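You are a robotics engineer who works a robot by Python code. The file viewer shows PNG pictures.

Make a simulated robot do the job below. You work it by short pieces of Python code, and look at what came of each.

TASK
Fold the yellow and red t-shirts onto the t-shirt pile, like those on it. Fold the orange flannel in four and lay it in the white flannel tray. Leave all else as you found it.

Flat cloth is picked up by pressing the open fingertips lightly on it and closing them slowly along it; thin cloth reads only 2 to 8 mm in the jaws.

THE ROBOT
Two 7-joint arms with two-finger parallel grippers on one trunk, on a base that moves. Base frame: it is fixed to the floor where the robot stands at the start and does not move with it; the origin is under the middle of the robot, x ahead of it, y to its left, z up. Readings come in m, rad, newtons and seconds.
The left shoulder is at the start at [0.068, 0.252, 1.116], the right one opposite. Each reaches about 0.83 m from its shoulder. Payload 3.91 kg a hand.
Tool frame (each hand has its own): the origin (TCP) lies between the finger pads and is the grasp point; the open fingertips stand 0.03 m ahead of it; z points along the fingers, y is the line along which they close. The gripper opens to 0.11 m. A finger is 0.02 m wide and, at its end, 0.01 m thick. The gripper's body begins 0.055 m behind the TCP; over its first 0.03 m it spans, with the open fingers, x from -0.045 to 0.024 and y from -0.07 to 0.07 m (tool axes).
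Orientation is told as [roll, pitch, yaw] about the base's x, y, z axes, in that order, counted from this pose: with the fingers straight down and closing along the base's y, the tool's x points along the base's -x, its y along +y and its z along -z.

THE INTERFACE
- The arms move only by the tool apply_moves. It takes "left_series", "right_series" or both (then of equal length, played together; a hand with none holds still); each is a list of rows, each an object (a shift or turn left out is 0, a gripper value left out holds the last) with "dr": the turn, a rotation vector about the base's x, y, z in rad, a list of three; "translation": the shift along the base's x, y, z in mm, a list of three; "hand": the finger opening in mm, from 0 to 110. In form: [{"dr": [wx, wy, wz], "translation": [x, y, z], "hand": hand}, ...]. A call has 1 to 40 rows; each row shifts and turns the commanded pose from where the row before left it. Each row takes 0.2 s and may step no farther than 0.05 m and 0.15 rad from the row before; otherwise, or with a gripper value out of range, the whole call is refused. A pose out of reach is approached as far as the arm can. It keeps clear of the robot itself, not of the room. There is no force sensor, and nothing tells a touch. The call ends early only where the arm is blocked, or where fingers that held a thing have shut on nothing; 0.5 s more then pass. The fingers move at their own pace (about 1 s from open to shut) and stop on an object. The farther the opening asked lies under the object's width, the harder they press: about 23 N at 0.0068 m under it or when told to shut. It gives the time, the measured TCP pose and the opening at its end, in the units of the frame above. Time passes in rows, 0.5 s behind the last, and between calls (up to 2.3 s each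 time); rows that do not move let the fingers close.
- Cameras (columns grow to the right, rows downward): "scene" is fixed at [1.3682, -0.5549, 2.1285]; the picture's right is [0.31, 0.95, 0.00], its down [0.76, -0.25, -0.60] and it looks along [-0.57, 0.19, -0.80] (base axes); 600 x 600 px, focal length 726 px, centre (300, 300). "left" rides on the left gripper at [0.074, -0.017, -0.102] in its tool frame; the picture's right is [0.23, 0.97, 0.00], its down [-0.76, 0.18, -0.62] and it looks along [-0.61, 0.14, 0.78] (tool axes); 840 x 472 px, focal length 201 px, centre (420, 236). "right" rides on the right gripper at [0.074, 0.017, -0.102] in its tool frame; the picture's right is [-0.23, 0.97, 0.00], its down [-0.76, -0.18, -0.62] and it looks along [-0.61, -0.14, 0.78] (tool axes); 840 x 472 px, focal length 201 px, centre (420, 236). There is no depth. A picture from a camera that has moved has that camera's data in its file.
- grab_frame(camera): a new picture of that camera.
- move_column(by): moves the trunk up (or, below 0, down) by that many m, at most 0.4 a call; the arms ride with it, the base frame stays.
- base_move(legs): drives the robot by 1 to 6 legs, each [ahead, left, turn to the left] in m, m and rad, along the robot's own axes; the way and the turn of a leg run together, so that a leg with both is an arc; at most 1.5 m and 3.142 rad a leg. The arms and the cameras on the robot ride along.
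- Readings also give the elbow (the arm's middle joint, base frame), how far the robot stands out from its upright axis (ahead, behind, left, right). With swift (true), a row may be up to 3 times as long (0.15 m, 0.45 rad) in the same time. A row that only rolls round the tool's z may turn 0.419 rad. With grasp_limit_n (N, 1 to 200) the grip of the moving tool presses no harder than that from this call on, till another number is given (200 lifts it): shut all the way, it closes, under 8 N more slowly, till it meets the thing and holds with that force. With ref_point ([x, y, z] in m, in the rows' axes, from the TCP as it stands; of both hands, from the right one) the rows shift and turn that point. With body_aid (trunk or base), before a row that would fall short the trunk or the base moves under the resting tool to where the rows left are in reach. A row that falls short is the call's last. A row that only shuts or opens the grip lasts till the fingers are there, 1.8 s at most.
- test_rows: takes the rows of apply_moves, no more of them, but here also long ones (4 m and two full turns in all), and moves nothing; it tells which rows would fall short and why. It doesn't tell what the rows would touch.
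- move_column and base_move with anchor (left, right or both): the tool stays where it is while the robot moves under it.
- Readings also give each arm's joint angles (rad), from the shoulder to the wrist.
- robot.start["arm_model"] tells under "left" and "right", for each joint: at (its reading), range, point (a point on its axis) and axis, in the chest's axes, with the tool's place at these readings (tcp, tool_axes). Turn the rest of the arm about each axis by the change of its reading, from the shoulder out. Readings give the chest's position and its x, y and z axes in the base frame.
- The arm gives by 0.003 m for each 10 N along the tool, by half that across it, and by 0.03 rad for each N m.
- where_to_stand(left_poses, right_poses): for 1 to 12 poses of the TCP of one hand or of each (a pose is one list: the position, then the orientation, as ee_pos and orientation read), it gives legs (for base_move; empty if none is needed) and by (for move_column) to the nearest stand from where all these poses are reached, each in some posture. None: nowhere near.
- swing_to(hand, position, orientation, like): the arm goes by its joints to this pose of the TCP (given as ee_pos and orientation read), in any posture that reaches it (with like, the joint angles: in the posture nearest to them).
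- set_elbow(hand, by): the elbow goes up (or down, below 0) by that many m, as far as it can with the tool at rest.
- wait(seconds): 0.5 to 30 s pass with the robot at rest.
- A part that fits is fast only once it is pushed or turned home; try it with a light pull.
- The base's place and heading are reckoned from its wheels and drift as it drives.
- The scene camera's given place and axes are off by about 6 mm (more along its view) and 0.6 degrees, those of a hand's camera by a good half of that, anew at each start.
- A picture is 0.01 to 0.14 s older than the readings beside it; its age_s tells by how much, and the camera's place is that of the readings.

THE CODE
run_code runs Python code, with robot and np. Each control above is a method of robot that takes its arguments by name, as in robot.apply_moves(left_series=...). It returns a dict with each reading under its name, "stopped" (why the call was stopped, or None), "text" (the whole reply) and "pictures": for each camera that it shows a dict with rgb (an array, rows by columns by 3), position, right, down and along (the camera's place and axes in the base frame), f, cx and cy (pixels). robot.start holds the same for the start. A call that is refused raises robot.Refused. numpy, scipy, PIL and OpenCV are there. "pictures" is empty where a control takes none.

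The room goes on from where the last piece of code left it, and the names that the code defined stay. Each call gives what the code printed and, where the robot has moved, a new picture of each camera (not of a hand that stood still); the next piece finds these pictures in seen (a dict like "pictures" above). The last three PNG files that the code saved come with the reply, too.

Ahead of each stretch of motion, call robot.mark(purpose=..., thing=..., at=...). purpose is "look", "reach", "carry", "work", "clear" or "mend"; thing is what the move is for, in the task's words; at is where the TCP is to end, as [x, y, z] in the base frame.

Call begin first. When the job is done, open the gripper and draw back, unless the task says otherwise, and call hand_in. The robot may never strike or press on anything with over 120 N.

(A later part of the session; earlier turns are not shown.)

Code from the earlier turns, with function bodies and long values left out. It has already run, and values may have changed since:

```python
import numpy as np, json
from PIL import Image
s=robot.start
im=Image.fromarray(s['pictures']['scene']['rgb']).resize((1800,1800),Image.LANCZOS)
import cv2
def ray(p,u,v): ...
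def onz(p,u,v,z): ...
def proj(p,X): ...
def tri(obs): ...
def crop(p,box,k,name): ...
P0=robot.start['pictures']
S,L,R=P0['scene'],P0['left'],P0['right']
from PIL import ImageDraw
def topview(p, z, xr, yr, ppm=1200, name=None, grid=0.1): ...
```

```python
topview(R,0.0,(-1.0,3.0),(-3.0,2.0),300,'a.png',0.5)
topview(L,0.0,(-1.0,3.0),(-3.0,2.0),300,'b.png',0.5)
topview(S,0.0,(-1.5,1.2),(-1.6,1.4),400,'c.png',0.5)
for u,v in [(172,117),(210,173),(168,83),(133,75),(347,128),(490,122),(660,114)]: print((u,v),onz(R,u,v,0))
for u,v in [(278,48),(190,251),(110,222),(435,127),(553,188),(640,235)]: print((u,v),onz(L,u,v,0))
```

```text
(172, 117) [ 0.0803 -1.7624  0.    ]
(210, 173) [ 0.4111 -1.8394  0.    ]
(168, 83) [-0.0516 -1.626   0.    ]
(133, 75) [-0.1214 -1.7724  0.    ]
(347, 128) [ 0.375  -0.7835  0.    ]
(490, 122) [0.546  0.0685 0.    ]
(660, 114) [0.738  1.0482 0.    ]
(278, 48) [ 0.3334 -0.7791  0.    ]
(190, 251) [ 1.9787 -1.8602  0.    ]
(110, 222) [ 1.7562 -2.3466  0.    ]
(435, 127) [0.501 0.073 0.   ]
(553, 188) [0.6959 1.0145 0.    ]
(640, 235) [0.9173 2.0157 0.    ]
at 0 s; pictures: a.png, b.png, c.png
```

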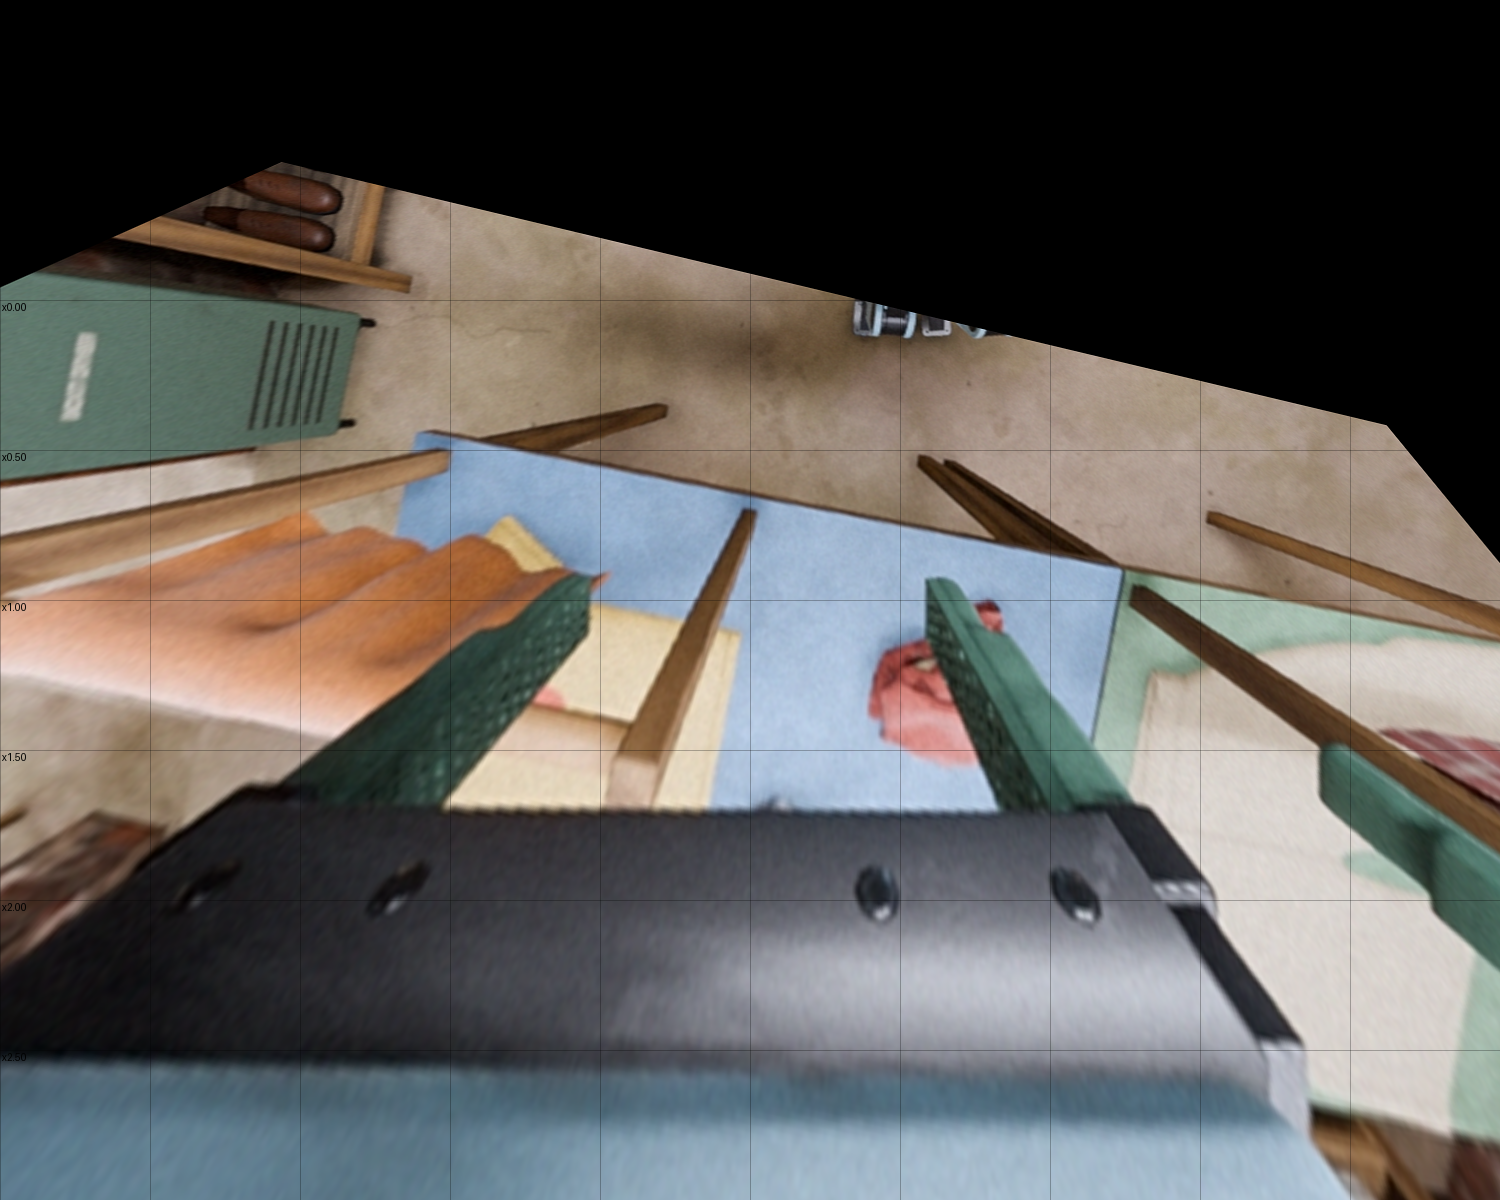

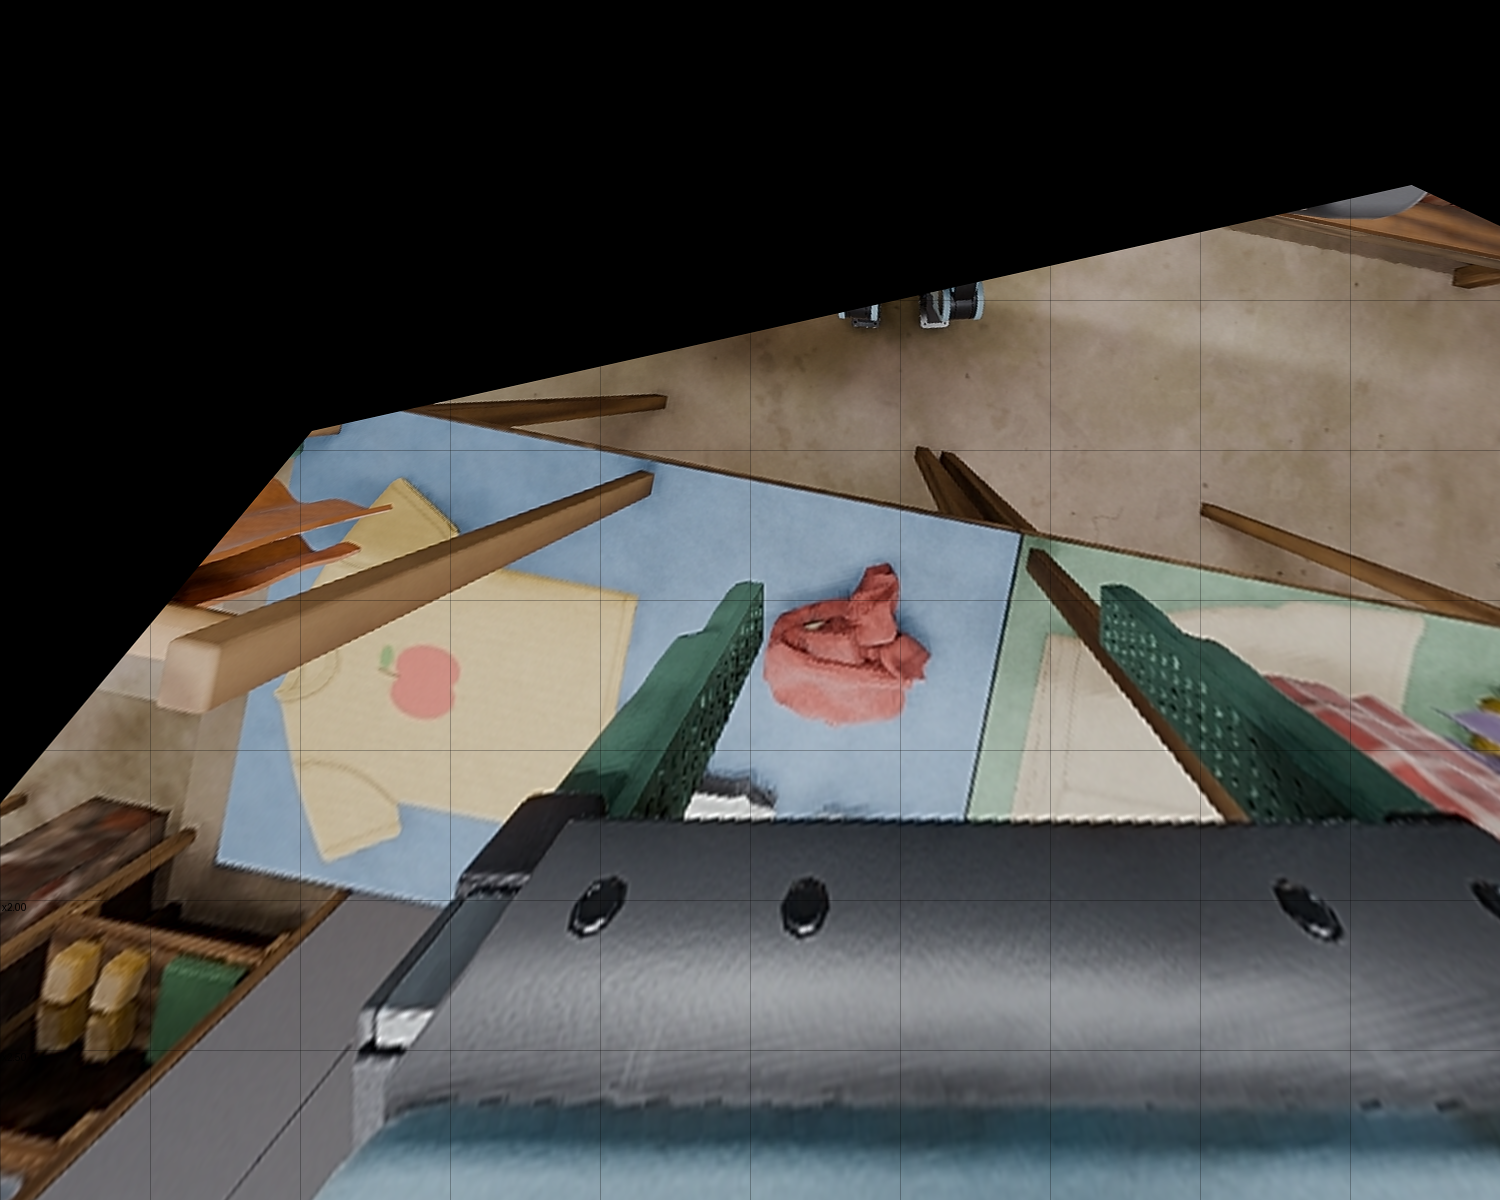

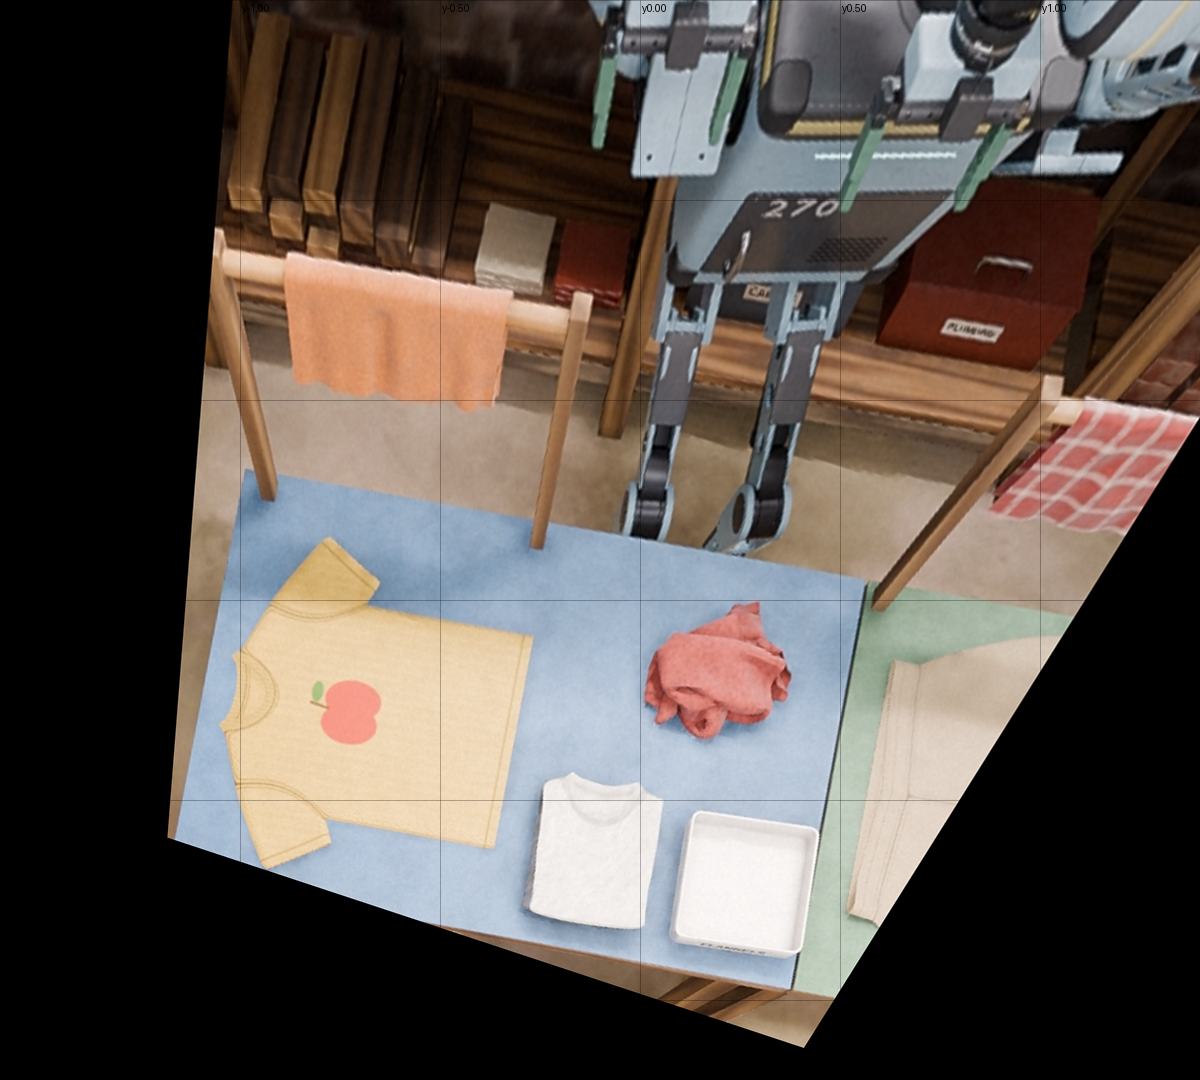

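```python
from scipy.spatial.transform import Rotation as Rot, Slerp
from scipy.optimize import least_squares
AM=robot.start['arm_model']
R0=np.diag([-1.,1,-1])
def rpy2R(o): return Rot.from_euler('xyz',o).as_matrix()@R0
def R2rpy(M): return Rot.from_matrix(M@R0.T).as_euler('xyz')
def fk(h,q):
    m=AM[h];Rm=np.eye(3);t=np.zeros(3);pts=[]
    for i in range(7):
        p=np.array(m['point'][i]);a=np.array(m['axis'][i]);a=a/np.linalg.norm(a)
        pts.append(Rm@p+t)
        Ri=Rot.from_rotvec(a*(q[i]-m['at'][i])).as_matrix()
        t=Rm@(p-Ri@p)+t;Rm=Rm@Ri
    return Rm@np.array(m['tcp'])+t,Rm@np.array(m['tool_axes']).T,np.array(pts)
st=robot.start
def chest(st): return np.array(st['chest position']),np.array(st['chest axes']).T
cp,cR=chest(st)
for h in('left','right'):
    p,M,pts=fk(h,st[h+'_joint angles']);print(cp+cR@p,R2rpy(cR@M),(cp+pts@cR.T)[[1,3,5]])
    p,M,pts=fk(h,np.zeros(7));print('zero',p,M,pts[[1,3,5]])
def ik(h,P,M,cp,cR,q0,w=0.02):
    rg=np.array(AM[h]['range'])
    Pc=cR.T@(np.array(P)-cp);Mc=cR.T@M
    def f(q):
        p,m,_=fk(h,q)
        return np.r_[(p-Pc)*10,Rot.from_matrix(m@Mc.T).as_rotvec()*2,w*(q-q0)]
    r=least_squares(f,np.clip(q0,rg[:,0]+1e-3,rg[:,1]-1e-3),bounds=(rg[:,0],rg[:,1]))
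    p,m,pts=fk(h,r.x)
    return r.x,float(np.linalg.norm(p-Pc)),float(np.linalg.norm(Rot.from_matrix(m@Mc.T).as_rotvec())),cp+pts@cR.T
for h,sg in(('left',1),('right',-1)):
  for P,o in [([0.40,0.17*sg,1.10],[0,-0.8,0]),([0.36,0.15*sg,1.05],[0,-0.6,0]),([0.45,0.18*sg,0.84],[0,0,0]),([0.45,0.18*sg,0.84],[0,0,-1.57*sg]),([0.45,0.18*sg,0.84],[0,0,1.57*sg]),([0.63,0.18*sg,0.84],[0,0,-1.57*sg]),([0.63,0.18*sg,0.84],[0,0,1.57*sg])]:
    q,e1,e2,pts=ik(h,P,rpy2R(o),cp,cR,np.array([0.8,0.6,0,1.5,0,0.5,0]))
    print(h,P,o,q.round(2),round(e1,3),round(e2,3),pts[3].round(2))
```

```text
[ 0.3591 -0.051   1.2583] [ 0.0003  0.0012 -0.0098] [[ 0.0682  0.2518  1.116 ]
 [ 0.3146  0.2349  1.3411]
 [ 0.3593 -0.0511  1.4483]]
zero [ 0.0199  0.2519 -0.8299] [[-1.     -0.     -0.0001]
 [-0.      1.     -0.0002]
 [ 0.0002 -0.0002 -1.    ]] [[ 0.02    0.252   0.    ]
 [ 0.0499  0.252  -0.3328]
 [ 0.0199  0.2519 -0.64  ]]
[ 0.3029 -0.3118  1.2701] [ 0.0036 -0.0068 -0.0052] [[ 0.0682 -0.2522  1.116 ]
 [ 0.0539 -0.4717  1.3677]
 [ 0.3016 -0.3124  1.4601]]
zero [ 0.0201 -0.2521 -0.8301] [[-1.      0.      0.0001]
 [-0.      1.      0.    ]
 [-0.0001  0.0001 -1.    ]] [[ 0.02   -0.252   0.    ]
 [ 0.0501 -0.252  -0.3328]
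 [ 0.0201 -0.252  -0.64  ]]
left [0.4, 0.17, 1.1] [0, -0.8, 0] [ 2.09  0.71 -1.04  2.51  1.23 -2.01  1.58] 0.008 0.035 [0.34 0.45 1.14]
left [0.36, 0.15, 1.05] [0, -0.6, 0] [ 2.08  0.62 -1.13  2.51  1.4  -2.01  1.76] 0.014 0.066 [0.35 0.42 1.13]
left [0.45, 0.18, 0.84] [0, 0, 0] [ 1.24  0.57 -0.81  2.    1.   -2.01  1.03] 0.0 0.0 [0.28 0.41 0.91]
left [0.45, 0.18, 0.84] [0, 0, -1.57] [ 1.32  0.62 -0.91  2.    1.07 -1.93 -0.49] 0.0 0.0 [0.29 0.43 0.94]
left [0.45, 0.18, 0.84] [0, 0, 1.57] [ 0.72 -0.4   0.    2.07 -0.52 -2.01  1.32] 0.032 0.235 [0.16 0.12 0.82]
left [0.63, 0.18, 0.84] [0, 0, -1.57] [ 1.49  0.21 -0.65  1.13  0.68 -1.89 -1.08] 0.0 0.0 [0.36 0.3  0.96]
left [0.63, 0.18, 0.84] [0, 0, 1.57] [ 1.41 -0.34  0.34  1.13 -0.51 -1.94  1.42] 0.0 0.0 [0.34 0.15 0.94]
right [0.4, -0.17, 1.1] [0, -0.8, 0] [ 2.09  0.71 -1.04  2.51  1.23 -2.01  1.58] 0.008 0.035 [ 0.34 -0.45  1.14]
right [0.36, -0.15, 1.05] [0, -0.6, 0] [ 2.08  0.62 -1.13  2.51  1.4  -2.01  1.77] 0.014 0.066 [ 0.36 -0.42  1.13]
right [0.45, -0.18, 0.84] [0, 0, 0] [ 1.24  0.56 -0.81  2.    1.   -2.01  1.03] 0.0 0.0 [ 0.28 -0.41  0.91]
right [0.45, -0.18, 0.84] [0, 0, 1.57] [ 1.32  0.62 -0.91  2.    1.07 -1.93 -0.49] 0.0 0.0 [ 0.29 -0.43  0.94]
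right [0.45, -0.18, 0.84] [0, 0, -1.57] [ 0.72 -0.4  -0.    2.07 -0.52 -2.01  1.32] 0.032 0.235 [ 0.16 -0.12  0.82]
right [0.63, -0.18, 0.84] [0, 0, 1.57] [ 1.49  0.21 -0.65  1.13  0.68 -1.89 -1.08] 0.0 0.0 [ 0.36 -0.3   0.96]
right [0.63, -0.18, 0.84] [0, 0, -1.57] [ 1.41 -0.34  0.34  1.13 -0.51 -1.94  1.42] 0.0 0.0 [ 0.34 -0.15  0.94]
at 0 s; pictures: none, as the robot has not moved
```

```python
TH=-0.183
O=np.array([0.3174,-0.8235]);eV=np.array([np.cos(TH),np.sin(TH)]);eU=np.array([-np.sin(TH),np.cos(TH)])
def uv(X): d=np.array(X[:2])-O;return np.array([d@eU,d@eV])
def xy(u,v): return O+u*eU+v*eV
def leg(cur,tgt):
    x,y,h=cur;d=np.array(tgt[:2])-[x,y];dh=(tgt[2]-h+np.pi)%(2*np.pi)-np.pi
    a=-(h+dh/2);c=np.array([[np.cos(a),-np.sin(a)],[np.sin(a),np.cos(a)]])@d
    if abs(dh)>1e-6:c*= (dh/2)/np.sin(dh/2)
    return [float(c[0]),float(c[1]),float(dh)]
def show(r):
    global st
    st=r
    print('t',r['t'],'stopped',r['stopped'])
    for h in('left','right'): print(h,r[h+'_ee_pos'],r[h+'_orientation'],'w',r[h+'_width'],'q',r[h+'_joint angles'],'elb',r[h+'_elbow'])
    b=r['robot x, y, heading'];print('base',b,'uv',uv(b),'out',r['stands out'],'chest',r['chest position'])
robot.mark(purpose='reach',thing='yellow t-shirt',at=[0.72,-0.80,0.85])
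l=leg(st['robot x, y, heading'],[*xy(0,-0.45),TH]);print(l)
r=robot.base_move(legs=[l]);show(r);print(r['text'])
```

```text
[-0.05561547173992685, -0.7491072283177727, -0.18400000000000016]
t 7.0 stopped None
left [0.196, -0.8859, 1.2583] [0.002, 0.0, -0.236] w 0.1099 q [2.794, 0.038, -1.398, 1.36, -0.871, 1.864, -1.656] elb [0.2169, -0.5968, 1.3409]
right [0.082, -1.127, 1.27] [0.004, -0.007, -0.232] w 0.1099 q [0.658, 2.377, 0.527, 1.906, -0.55, 1.785, -2.512] elb [-0.196, -1.227, 1.368]
base [-0.1393, -0.7564, -0.226] uv [-0.0171 -0.4613] out [0.41, 0.3, 0.31, 0.55] chest [-0.0935, -0.7672, 1.1255]
t: 7.0
left_ee_pos: [0.196, -0.8859, 1.2583]
left_orientation: [0.002, 0.0, -0.236]
left_width: 0.1099
left_joint angles: [2.794, 0.038, -1.398, 1.36, -0.871, 1.864, -1.656]
left_elbow: [0.2169, -0.5968, 1.3409]
right_ee_pos: [0.082, -1.127, 1.27]
right_orientation: [0.004, -0.007, -0.232]
right_width: 0.1099
right_joint angles: [0.658, 2.377, 0.527, 1.906, -0.55, 1.785, -2.512]
right_elbow: [-0.196, -1.227, 1.368]
trunk travel left (down, up): [-0.38, 0.134]
robot x, y, heading: [-0.1393, -0.7564, -0.226]
stands out: [0.41, 0.3, 0.31, 0.55]
chest position: [-0.0935, -0.7672, 1.1255]
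chest axes: [[0.856, -0.1972, -0.4778], [0.2247, 0.9744, 0.0005], [0.4655, -0.1078, 0.8785]]
at 7 s; pictures: scene, right, left
```

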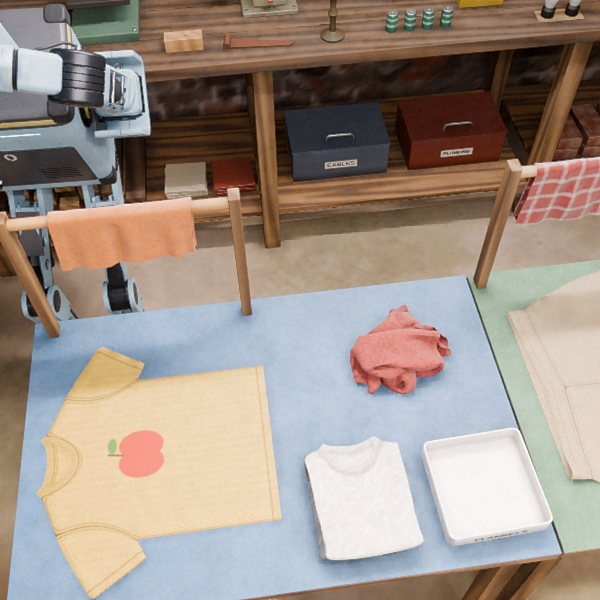

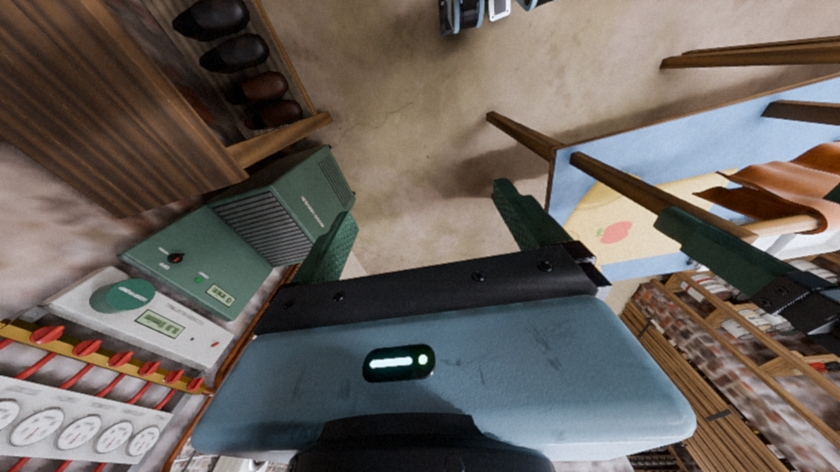

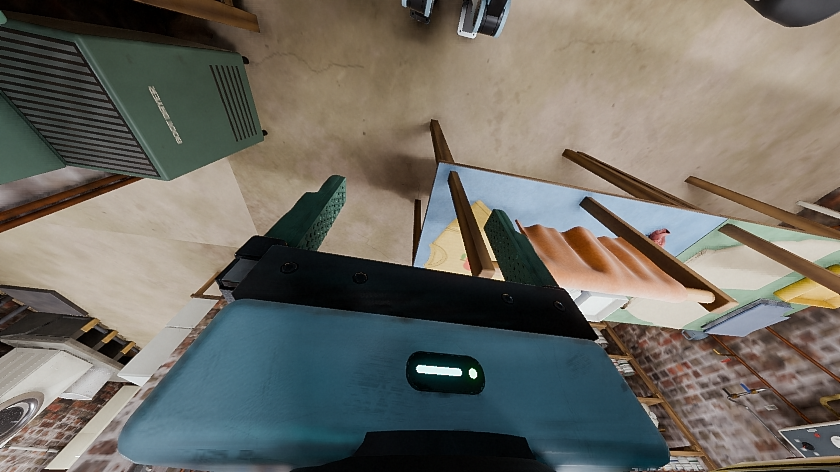

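```python
P1=dict(seen)
L1,R1=P1['left'],P1['right']
for n,p,u,v in [('rack foot',R1,330,120),('unit1',L1,247,60),('unit2',L1,265,134),('legBL',L1,435,122),('legBL',R1,489,115),('legFL',L1,418,200),('thresh',L1,228,157),('jamb',L1,193,296)]:
    X=onz(p,u,v,0);print(n,X,uv(X))
X,e=tri([(L1,439,162),(R1,556,149)]);print('corner',X,uv(X),e)
X,e=tri([(L1,162,180),(R1,272,268)]);print('unit top',X,uv(X),e)
topview(L1,0.0,(-1.0,3.0),(-3.0,1.0),300,'b.png',0.5)
```

```text
rack foot [-0.0315 -1.6652  0.    ] [-0.8912 -0.1899]
unit1 [ 0.051  -1.7669  0.    ] [-0.9762 -0.0903]
unit2 [ 0.3938 -1.8426  0.    ] [-0.9882  0.2606]
legBL [ 0.3356 -0.7976  0.    ] [0.0288 0.0132]
legBL [ 0.3669 -0.8067  0.    ] [0.0255 0.0456]
legFL [ 0.8552 -0.9056  0.    ] [0.0171 0.5437]
thresh [ 0.5297 -2.1537  0.    ] [-1.2694  0.4509]
jamb [ 2.0581 -3.4773  0.    ] [-2.2928  2.1946]
corner [ 0.3041 -0.8392  0.8221] [-0.0179 -0.0102] [0.0057, 0.0057]
unit top [ 0.1548 -1.2598  1.1716] [-0.4587 -0.0805] [0.0976, 0.0976]
at 7 s; pictures: b.png
```

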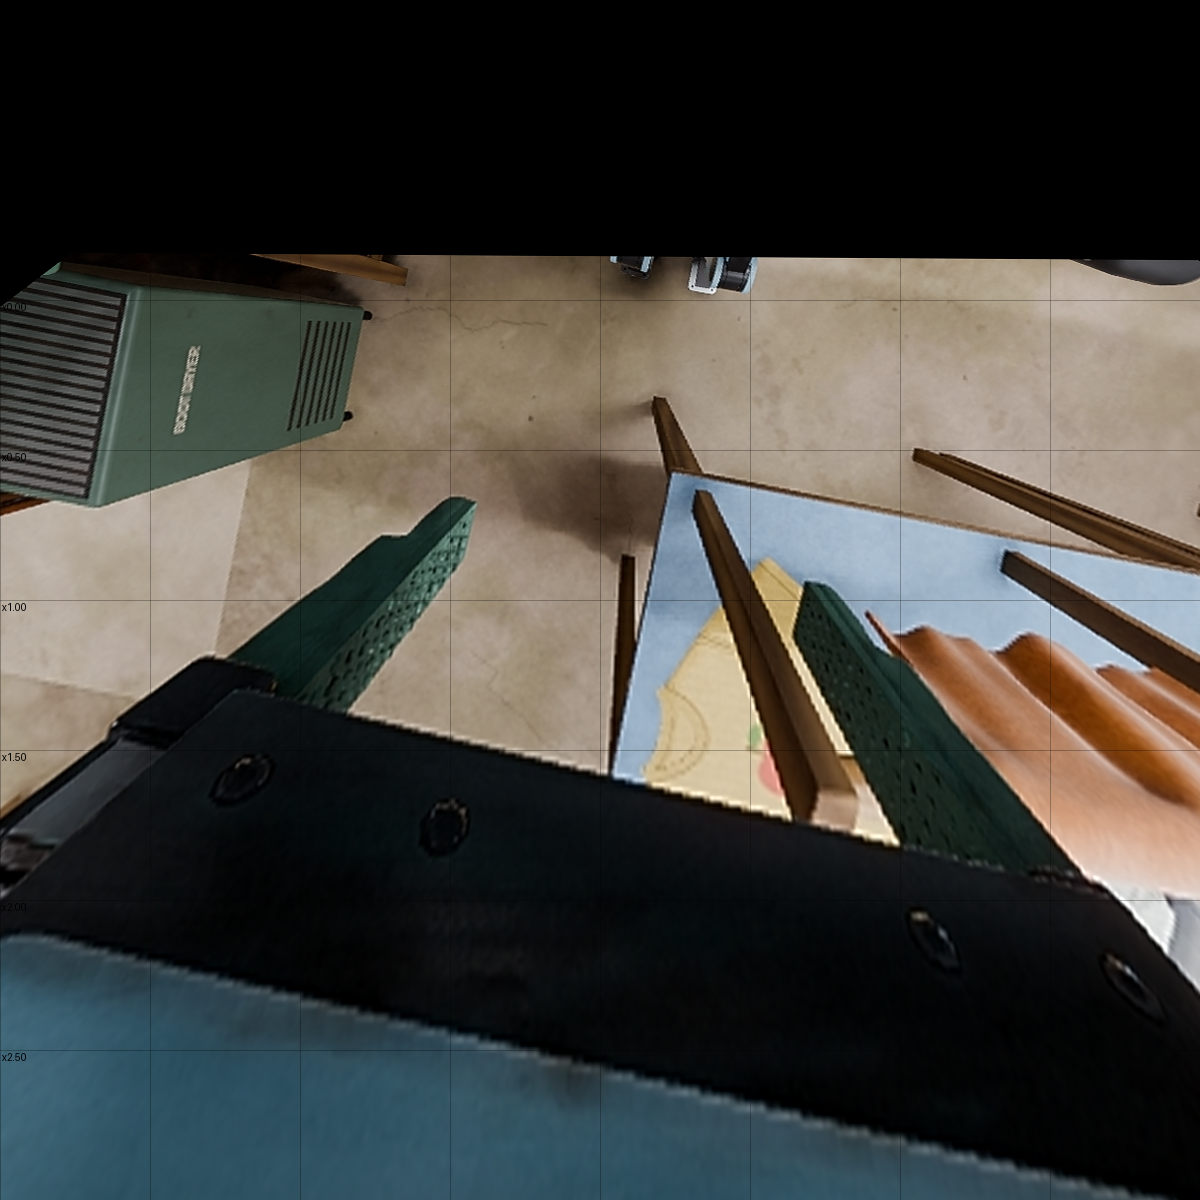

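```python
a=[*xy(-0.43,0.0),TH+np.pi/2];b=[*xy(-0.41,0.64),TH+np.pi/2]
r=robot.base_move(legs=[leg(st['robot x, y, heading'],a),leg(a,b)]);show(r)
```

```text
t 13.3 stopped stopped in leg 1: the robot was blocked (the scanner: something stands in the base's way); the commanded pose is now the measured one
left [0.2242, -0.9097, 1.2583] [0.0, 0.0, 0.103] w 0.1099 q [2.794, 0.038, -1.398, 1.36, -0.871, 1.864, -1.656] elb [0.1468, -0.631, 1.3408]
right [0.1969, -1.1751, 1.2701] [0.004, -0.005, 0.108] w 0.1099 q [0.658, 2.377, 0.527, 1.906, -0.552, 1.785, -2.512] elb [-0.032, -1.3618, 1.3679]
base [-0.1394, -0.8991, 0.109] uv [-0.1575 -0.4354] out [0.41, 0.3, 0.31, 0.55] chest [-0.0884, -0.894, 1.1254]
at 13 s; pictures: scene, right, left
```

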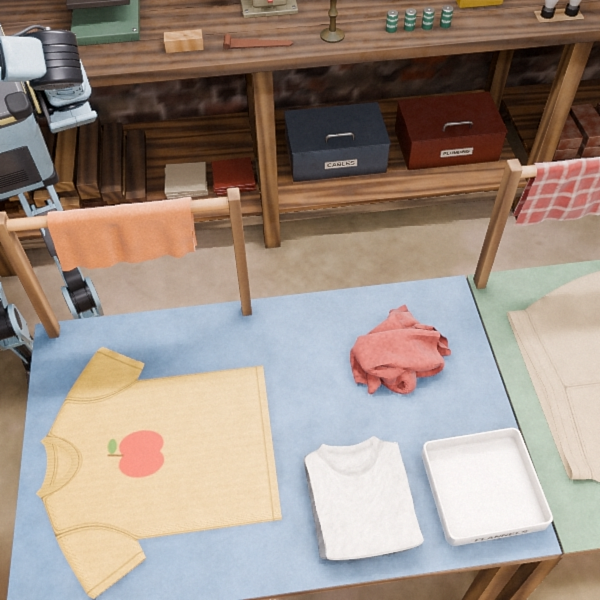

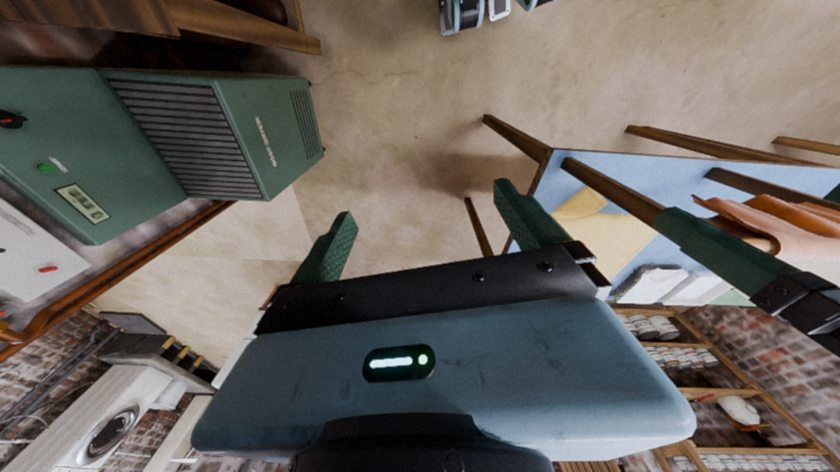

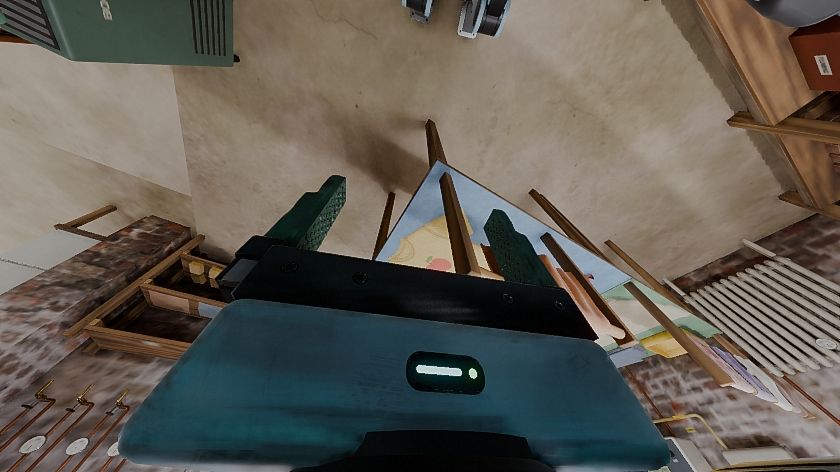

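```python
P2=dict(seen)
L2,R2=P2['left'],P2['right']
for n,p,u,v in [('benchleg',L2,729,122),('benchleg2',L2,780,198),('rack foot',R2,321,50),('legBL',L2,430,122),('legBL',R2,483,119),('legFL',L2,393,194),('legFL',R2,466,199),('shelf',L2,203,238)]:
    X=onz(p,u,v,0);print(n,X,uv(X))
S2=P2['scene']
for u,v in[(273,247),(5,275)]:
    X=onz(S2,u,v,0);print('benchleg scene',X,uv(X))
for z in(0.8,0.85,0.9,0.95):
    X=onz(S2,263,55,z);print(z,uv(X))
crop(S2,(0,0,300,400),4,'a.png')
topview(L2,0.0,(-1.0,3.0),(-3.0,1.5),300,'b.png',0.5)
print(r['text'][:300])
```

```text
benchleg [-0.2461  0.875   0.    ] [ 1.5676 -0.8632]
benchleg2 [-0.0531  1.8566  0.    ] [ 2.568  -0.8521]
rack foot [-0.0323 -1.6435  0.    ] [-0.87   -0.1946]
legBL [ 0.3354 -0.8088  0.    ] [0.0177 0.0151]
legBL [ 0.375  -0.8134  0.    ] [0.0204 0.0548]
legFL [ 0.8648 -0.901   0.    ] [0.0234 0.5523]
legFL [ 0.9028 -0.9032  0.    ] [0.0282 0.5902]
shelf [ 1.8154 -2.3642  0.    ] [-1.2423  1.7534]
benchleg scene [-0.4091 -0.0774  0.    ] [ 0.6015 -0.8502]
benchleg scene [-0.592  -1.0712  0.    ] [-0.4091 -0.8491]
0.8 [ 0.604  -0.9293]
0.85 [ 0.5984 -0.8573]
0.9 [ 0.5928 -0.7853]
0.95 [ 0.5872 -0.7132]
t: 13.3
left_ee_pos: [0.2242, -0.9097, 1.2583]
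left_orientation: [0.0, 0.0, 0.103]
left_width: 0.1099
left_joint angles: [2.794, 0.038, -1.398, 1.36, -0.871, 1.864, -1.656]
left_elbow: [0.1468, -0.631, 1.3408]
right_ee_pos: [0.1969, -1.1751, 1.2701]
right_orientation: [0.004, -0.005, 0.108]
right_wi
at 13 s; pictures: a.png, b.png
```

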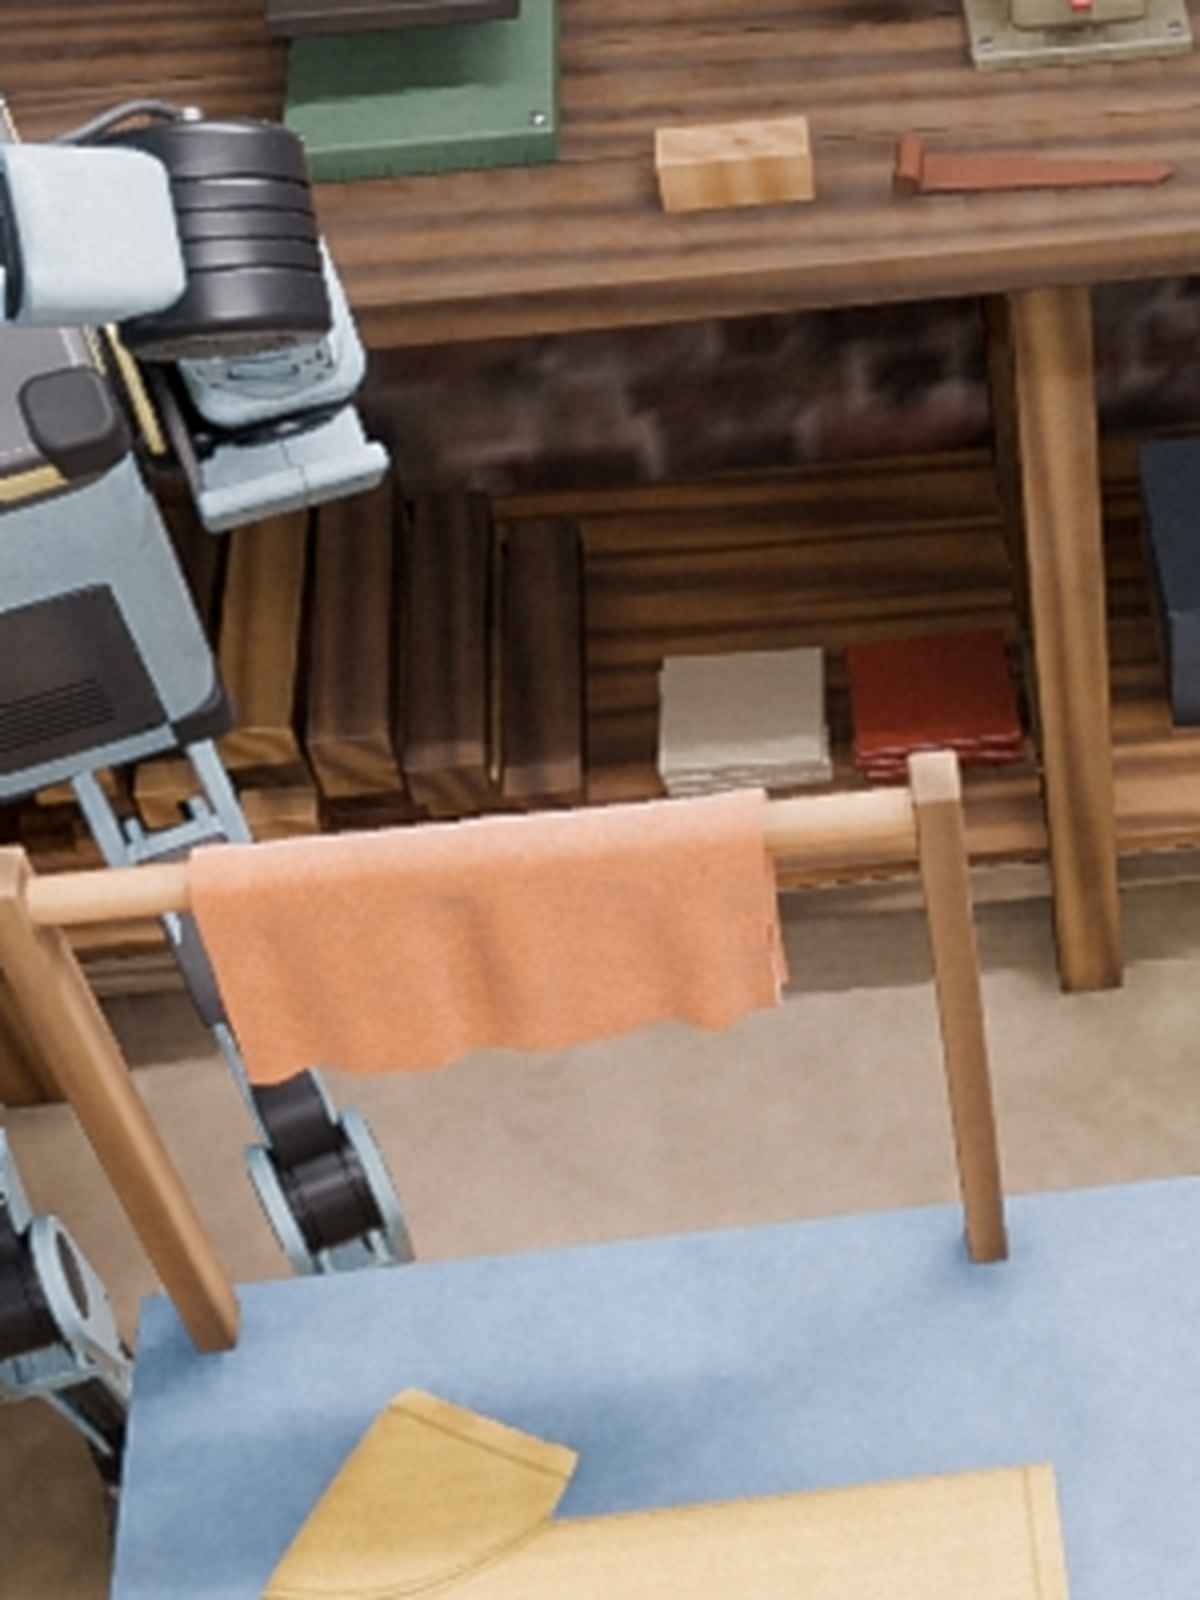

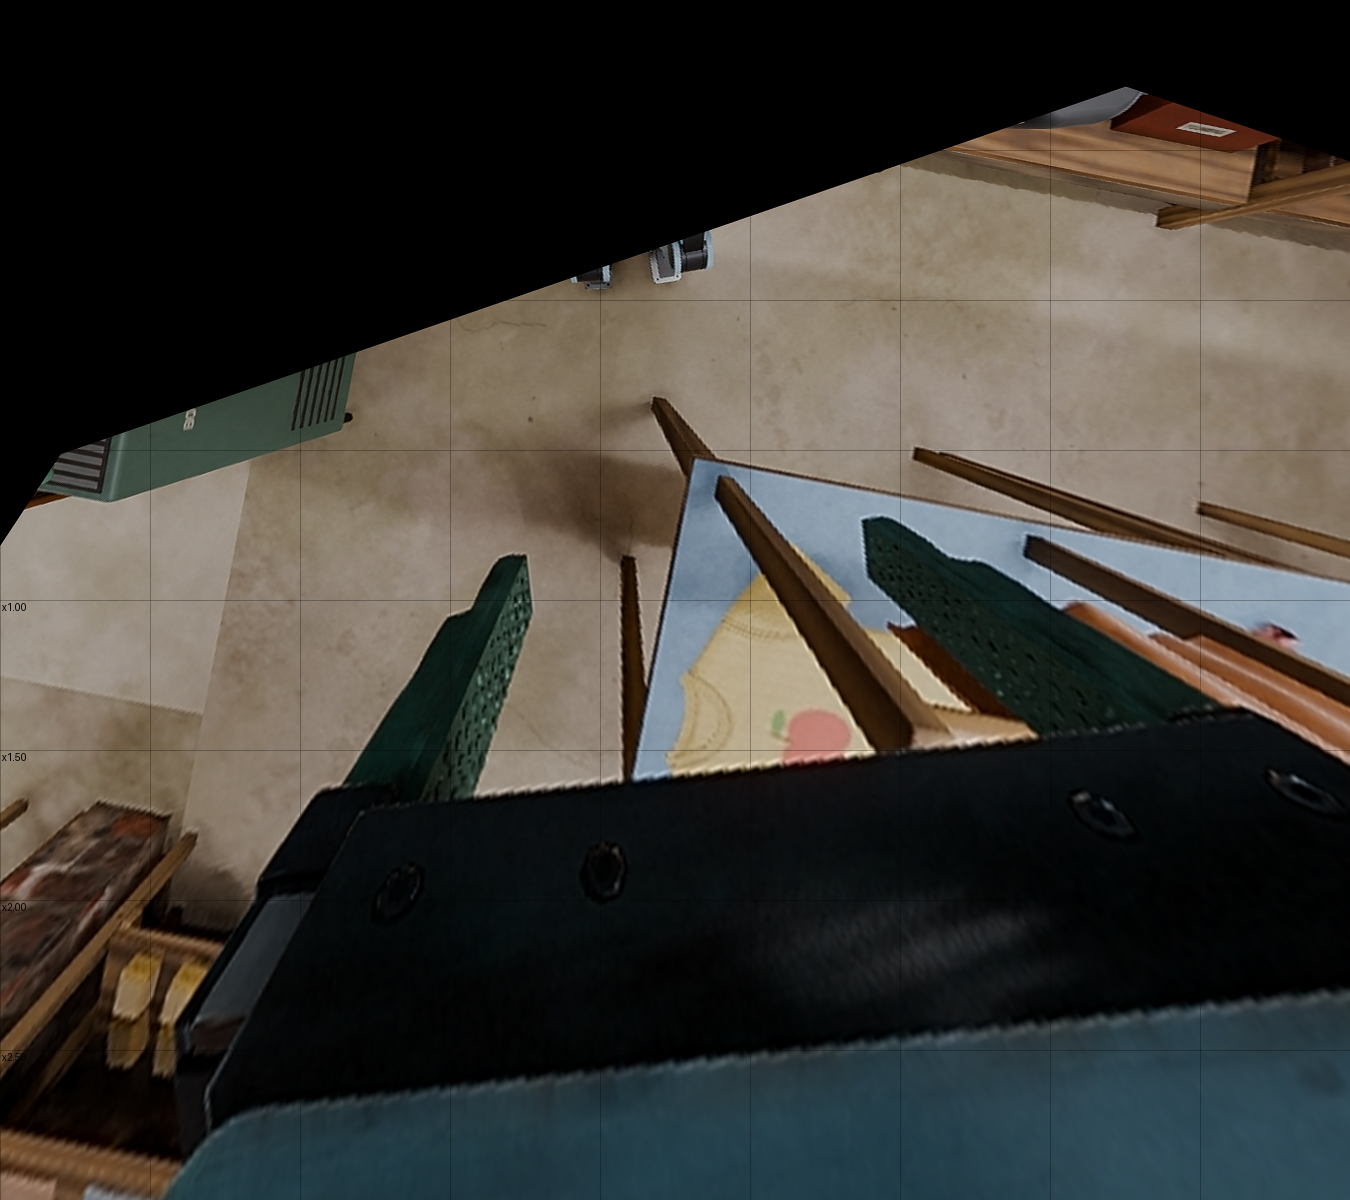

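```python
a0=[*xy(-0.19,-0.32),TH+0.50];a=[*xy(-0.37,0.0),TH+np.pi/2];b=[*xy(-0.38,0.64),TH+np.pi/2]
r=robot.base_move(legs=[leg(st['robot x, y, heading'],a0),leg(a0,a),leg(a,b)]);show(r)
```

```text
t 23.8 stopped None
left [0.973, -0.9783, 1.2582] [0.0, 0.0, 1.349] w 0.1099 q [2.794, 0.038, -1.398, 1.36, -0.871, 1.864, -1.656] elb [0.6841, -0.9622, 1.341]
right [1.2157, -1.0885, 1.2703] [0.004, -0.007, 1.353] w 0.1099 q [0.658, 2.377, 0.527, 1.906, -0.55, 1.785, -2.512] elb [1.32, -1.3661, 1.3681]
base [0.8459, -1.3167, 1.356] uv [-0.3888  0.6094] out [0.41, 0.3, 0.31, 0.55] chest [0.8583, -1.2692, 1.1256]
at 24 s; pictures: scene, right, left
```

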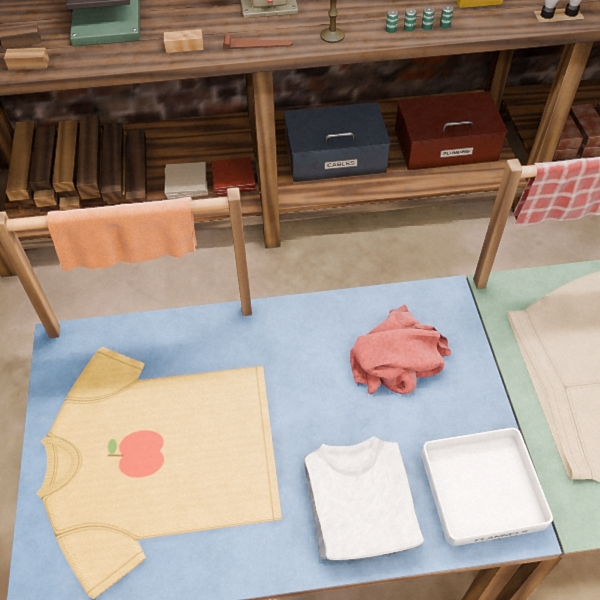

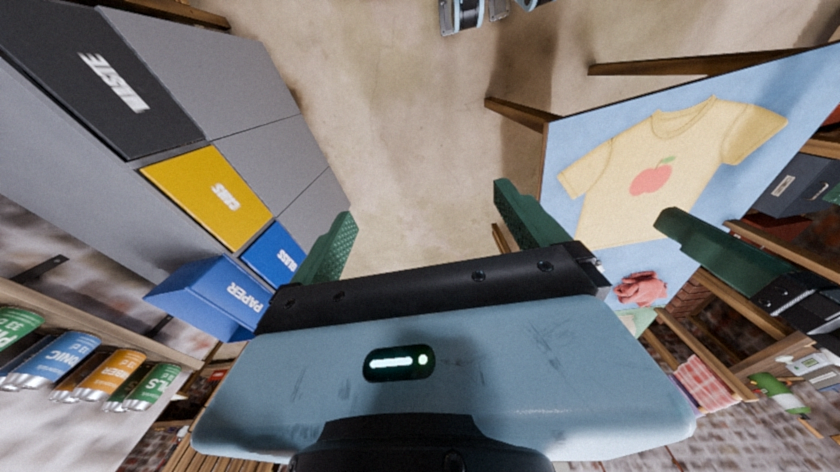

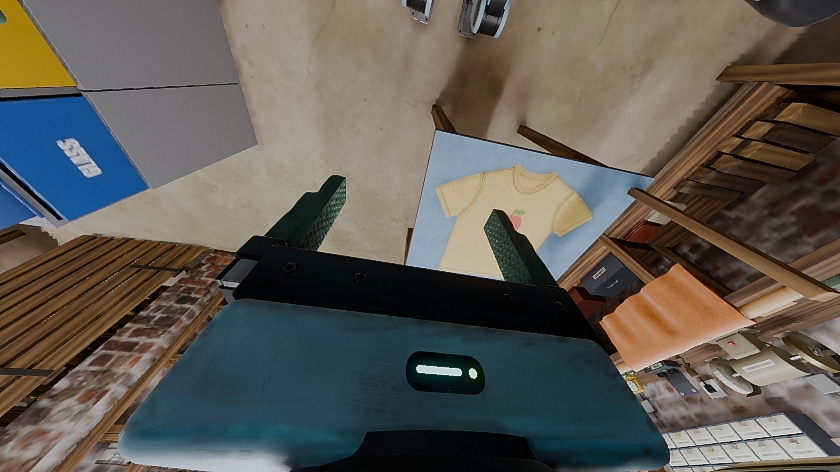

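```python
P3=dict(seen);L3,R3=P3['left'],P3['right']
for n,p,u,v in [('bin',L3,258,144),('bin',L3,238,83),('bin',R3,262,42),('bin',R3,352,203),('legFL',L3,433,106),('legBL',L3,518,130),('pallet',L3,232,255),('pallet',L3,100,237)]:
    X=onz(p,u,v,0);print(n,X,uv(X))
crop(L3,(400,110,780,390),4,'a.png');crop(R3,(530,40,840,320),5,'b.png')
crop(S,(20,330,300,600),5,'c.png')
```

```text
bin [ 1.9974 -0.7109  0.    ] [0.4165 1.6315]
bin [ 1.9531 -1.0188  0.    ] [0.1056 1.6439]
bin [ 1.8256 -1.6049  0.    ] [-0.4939  1.6252]
bin [ 1.9871 -0.6852  0.    ] [0.4399 1.6167]
legFL [ 0.8979 -0.9223  0.    ] [0.0085 0.5887]
legBL [ 0.3739 -0.8029  0.    ] [0.0305 0.0518]
pallet [2.7206 0.2662 0.    ] [1.5088 2.1648]
pallet [3.7411 0.0577 0.    ] [1.4896 3.2062]
at 24 s; pictures: a.png, b.png, c.png
```

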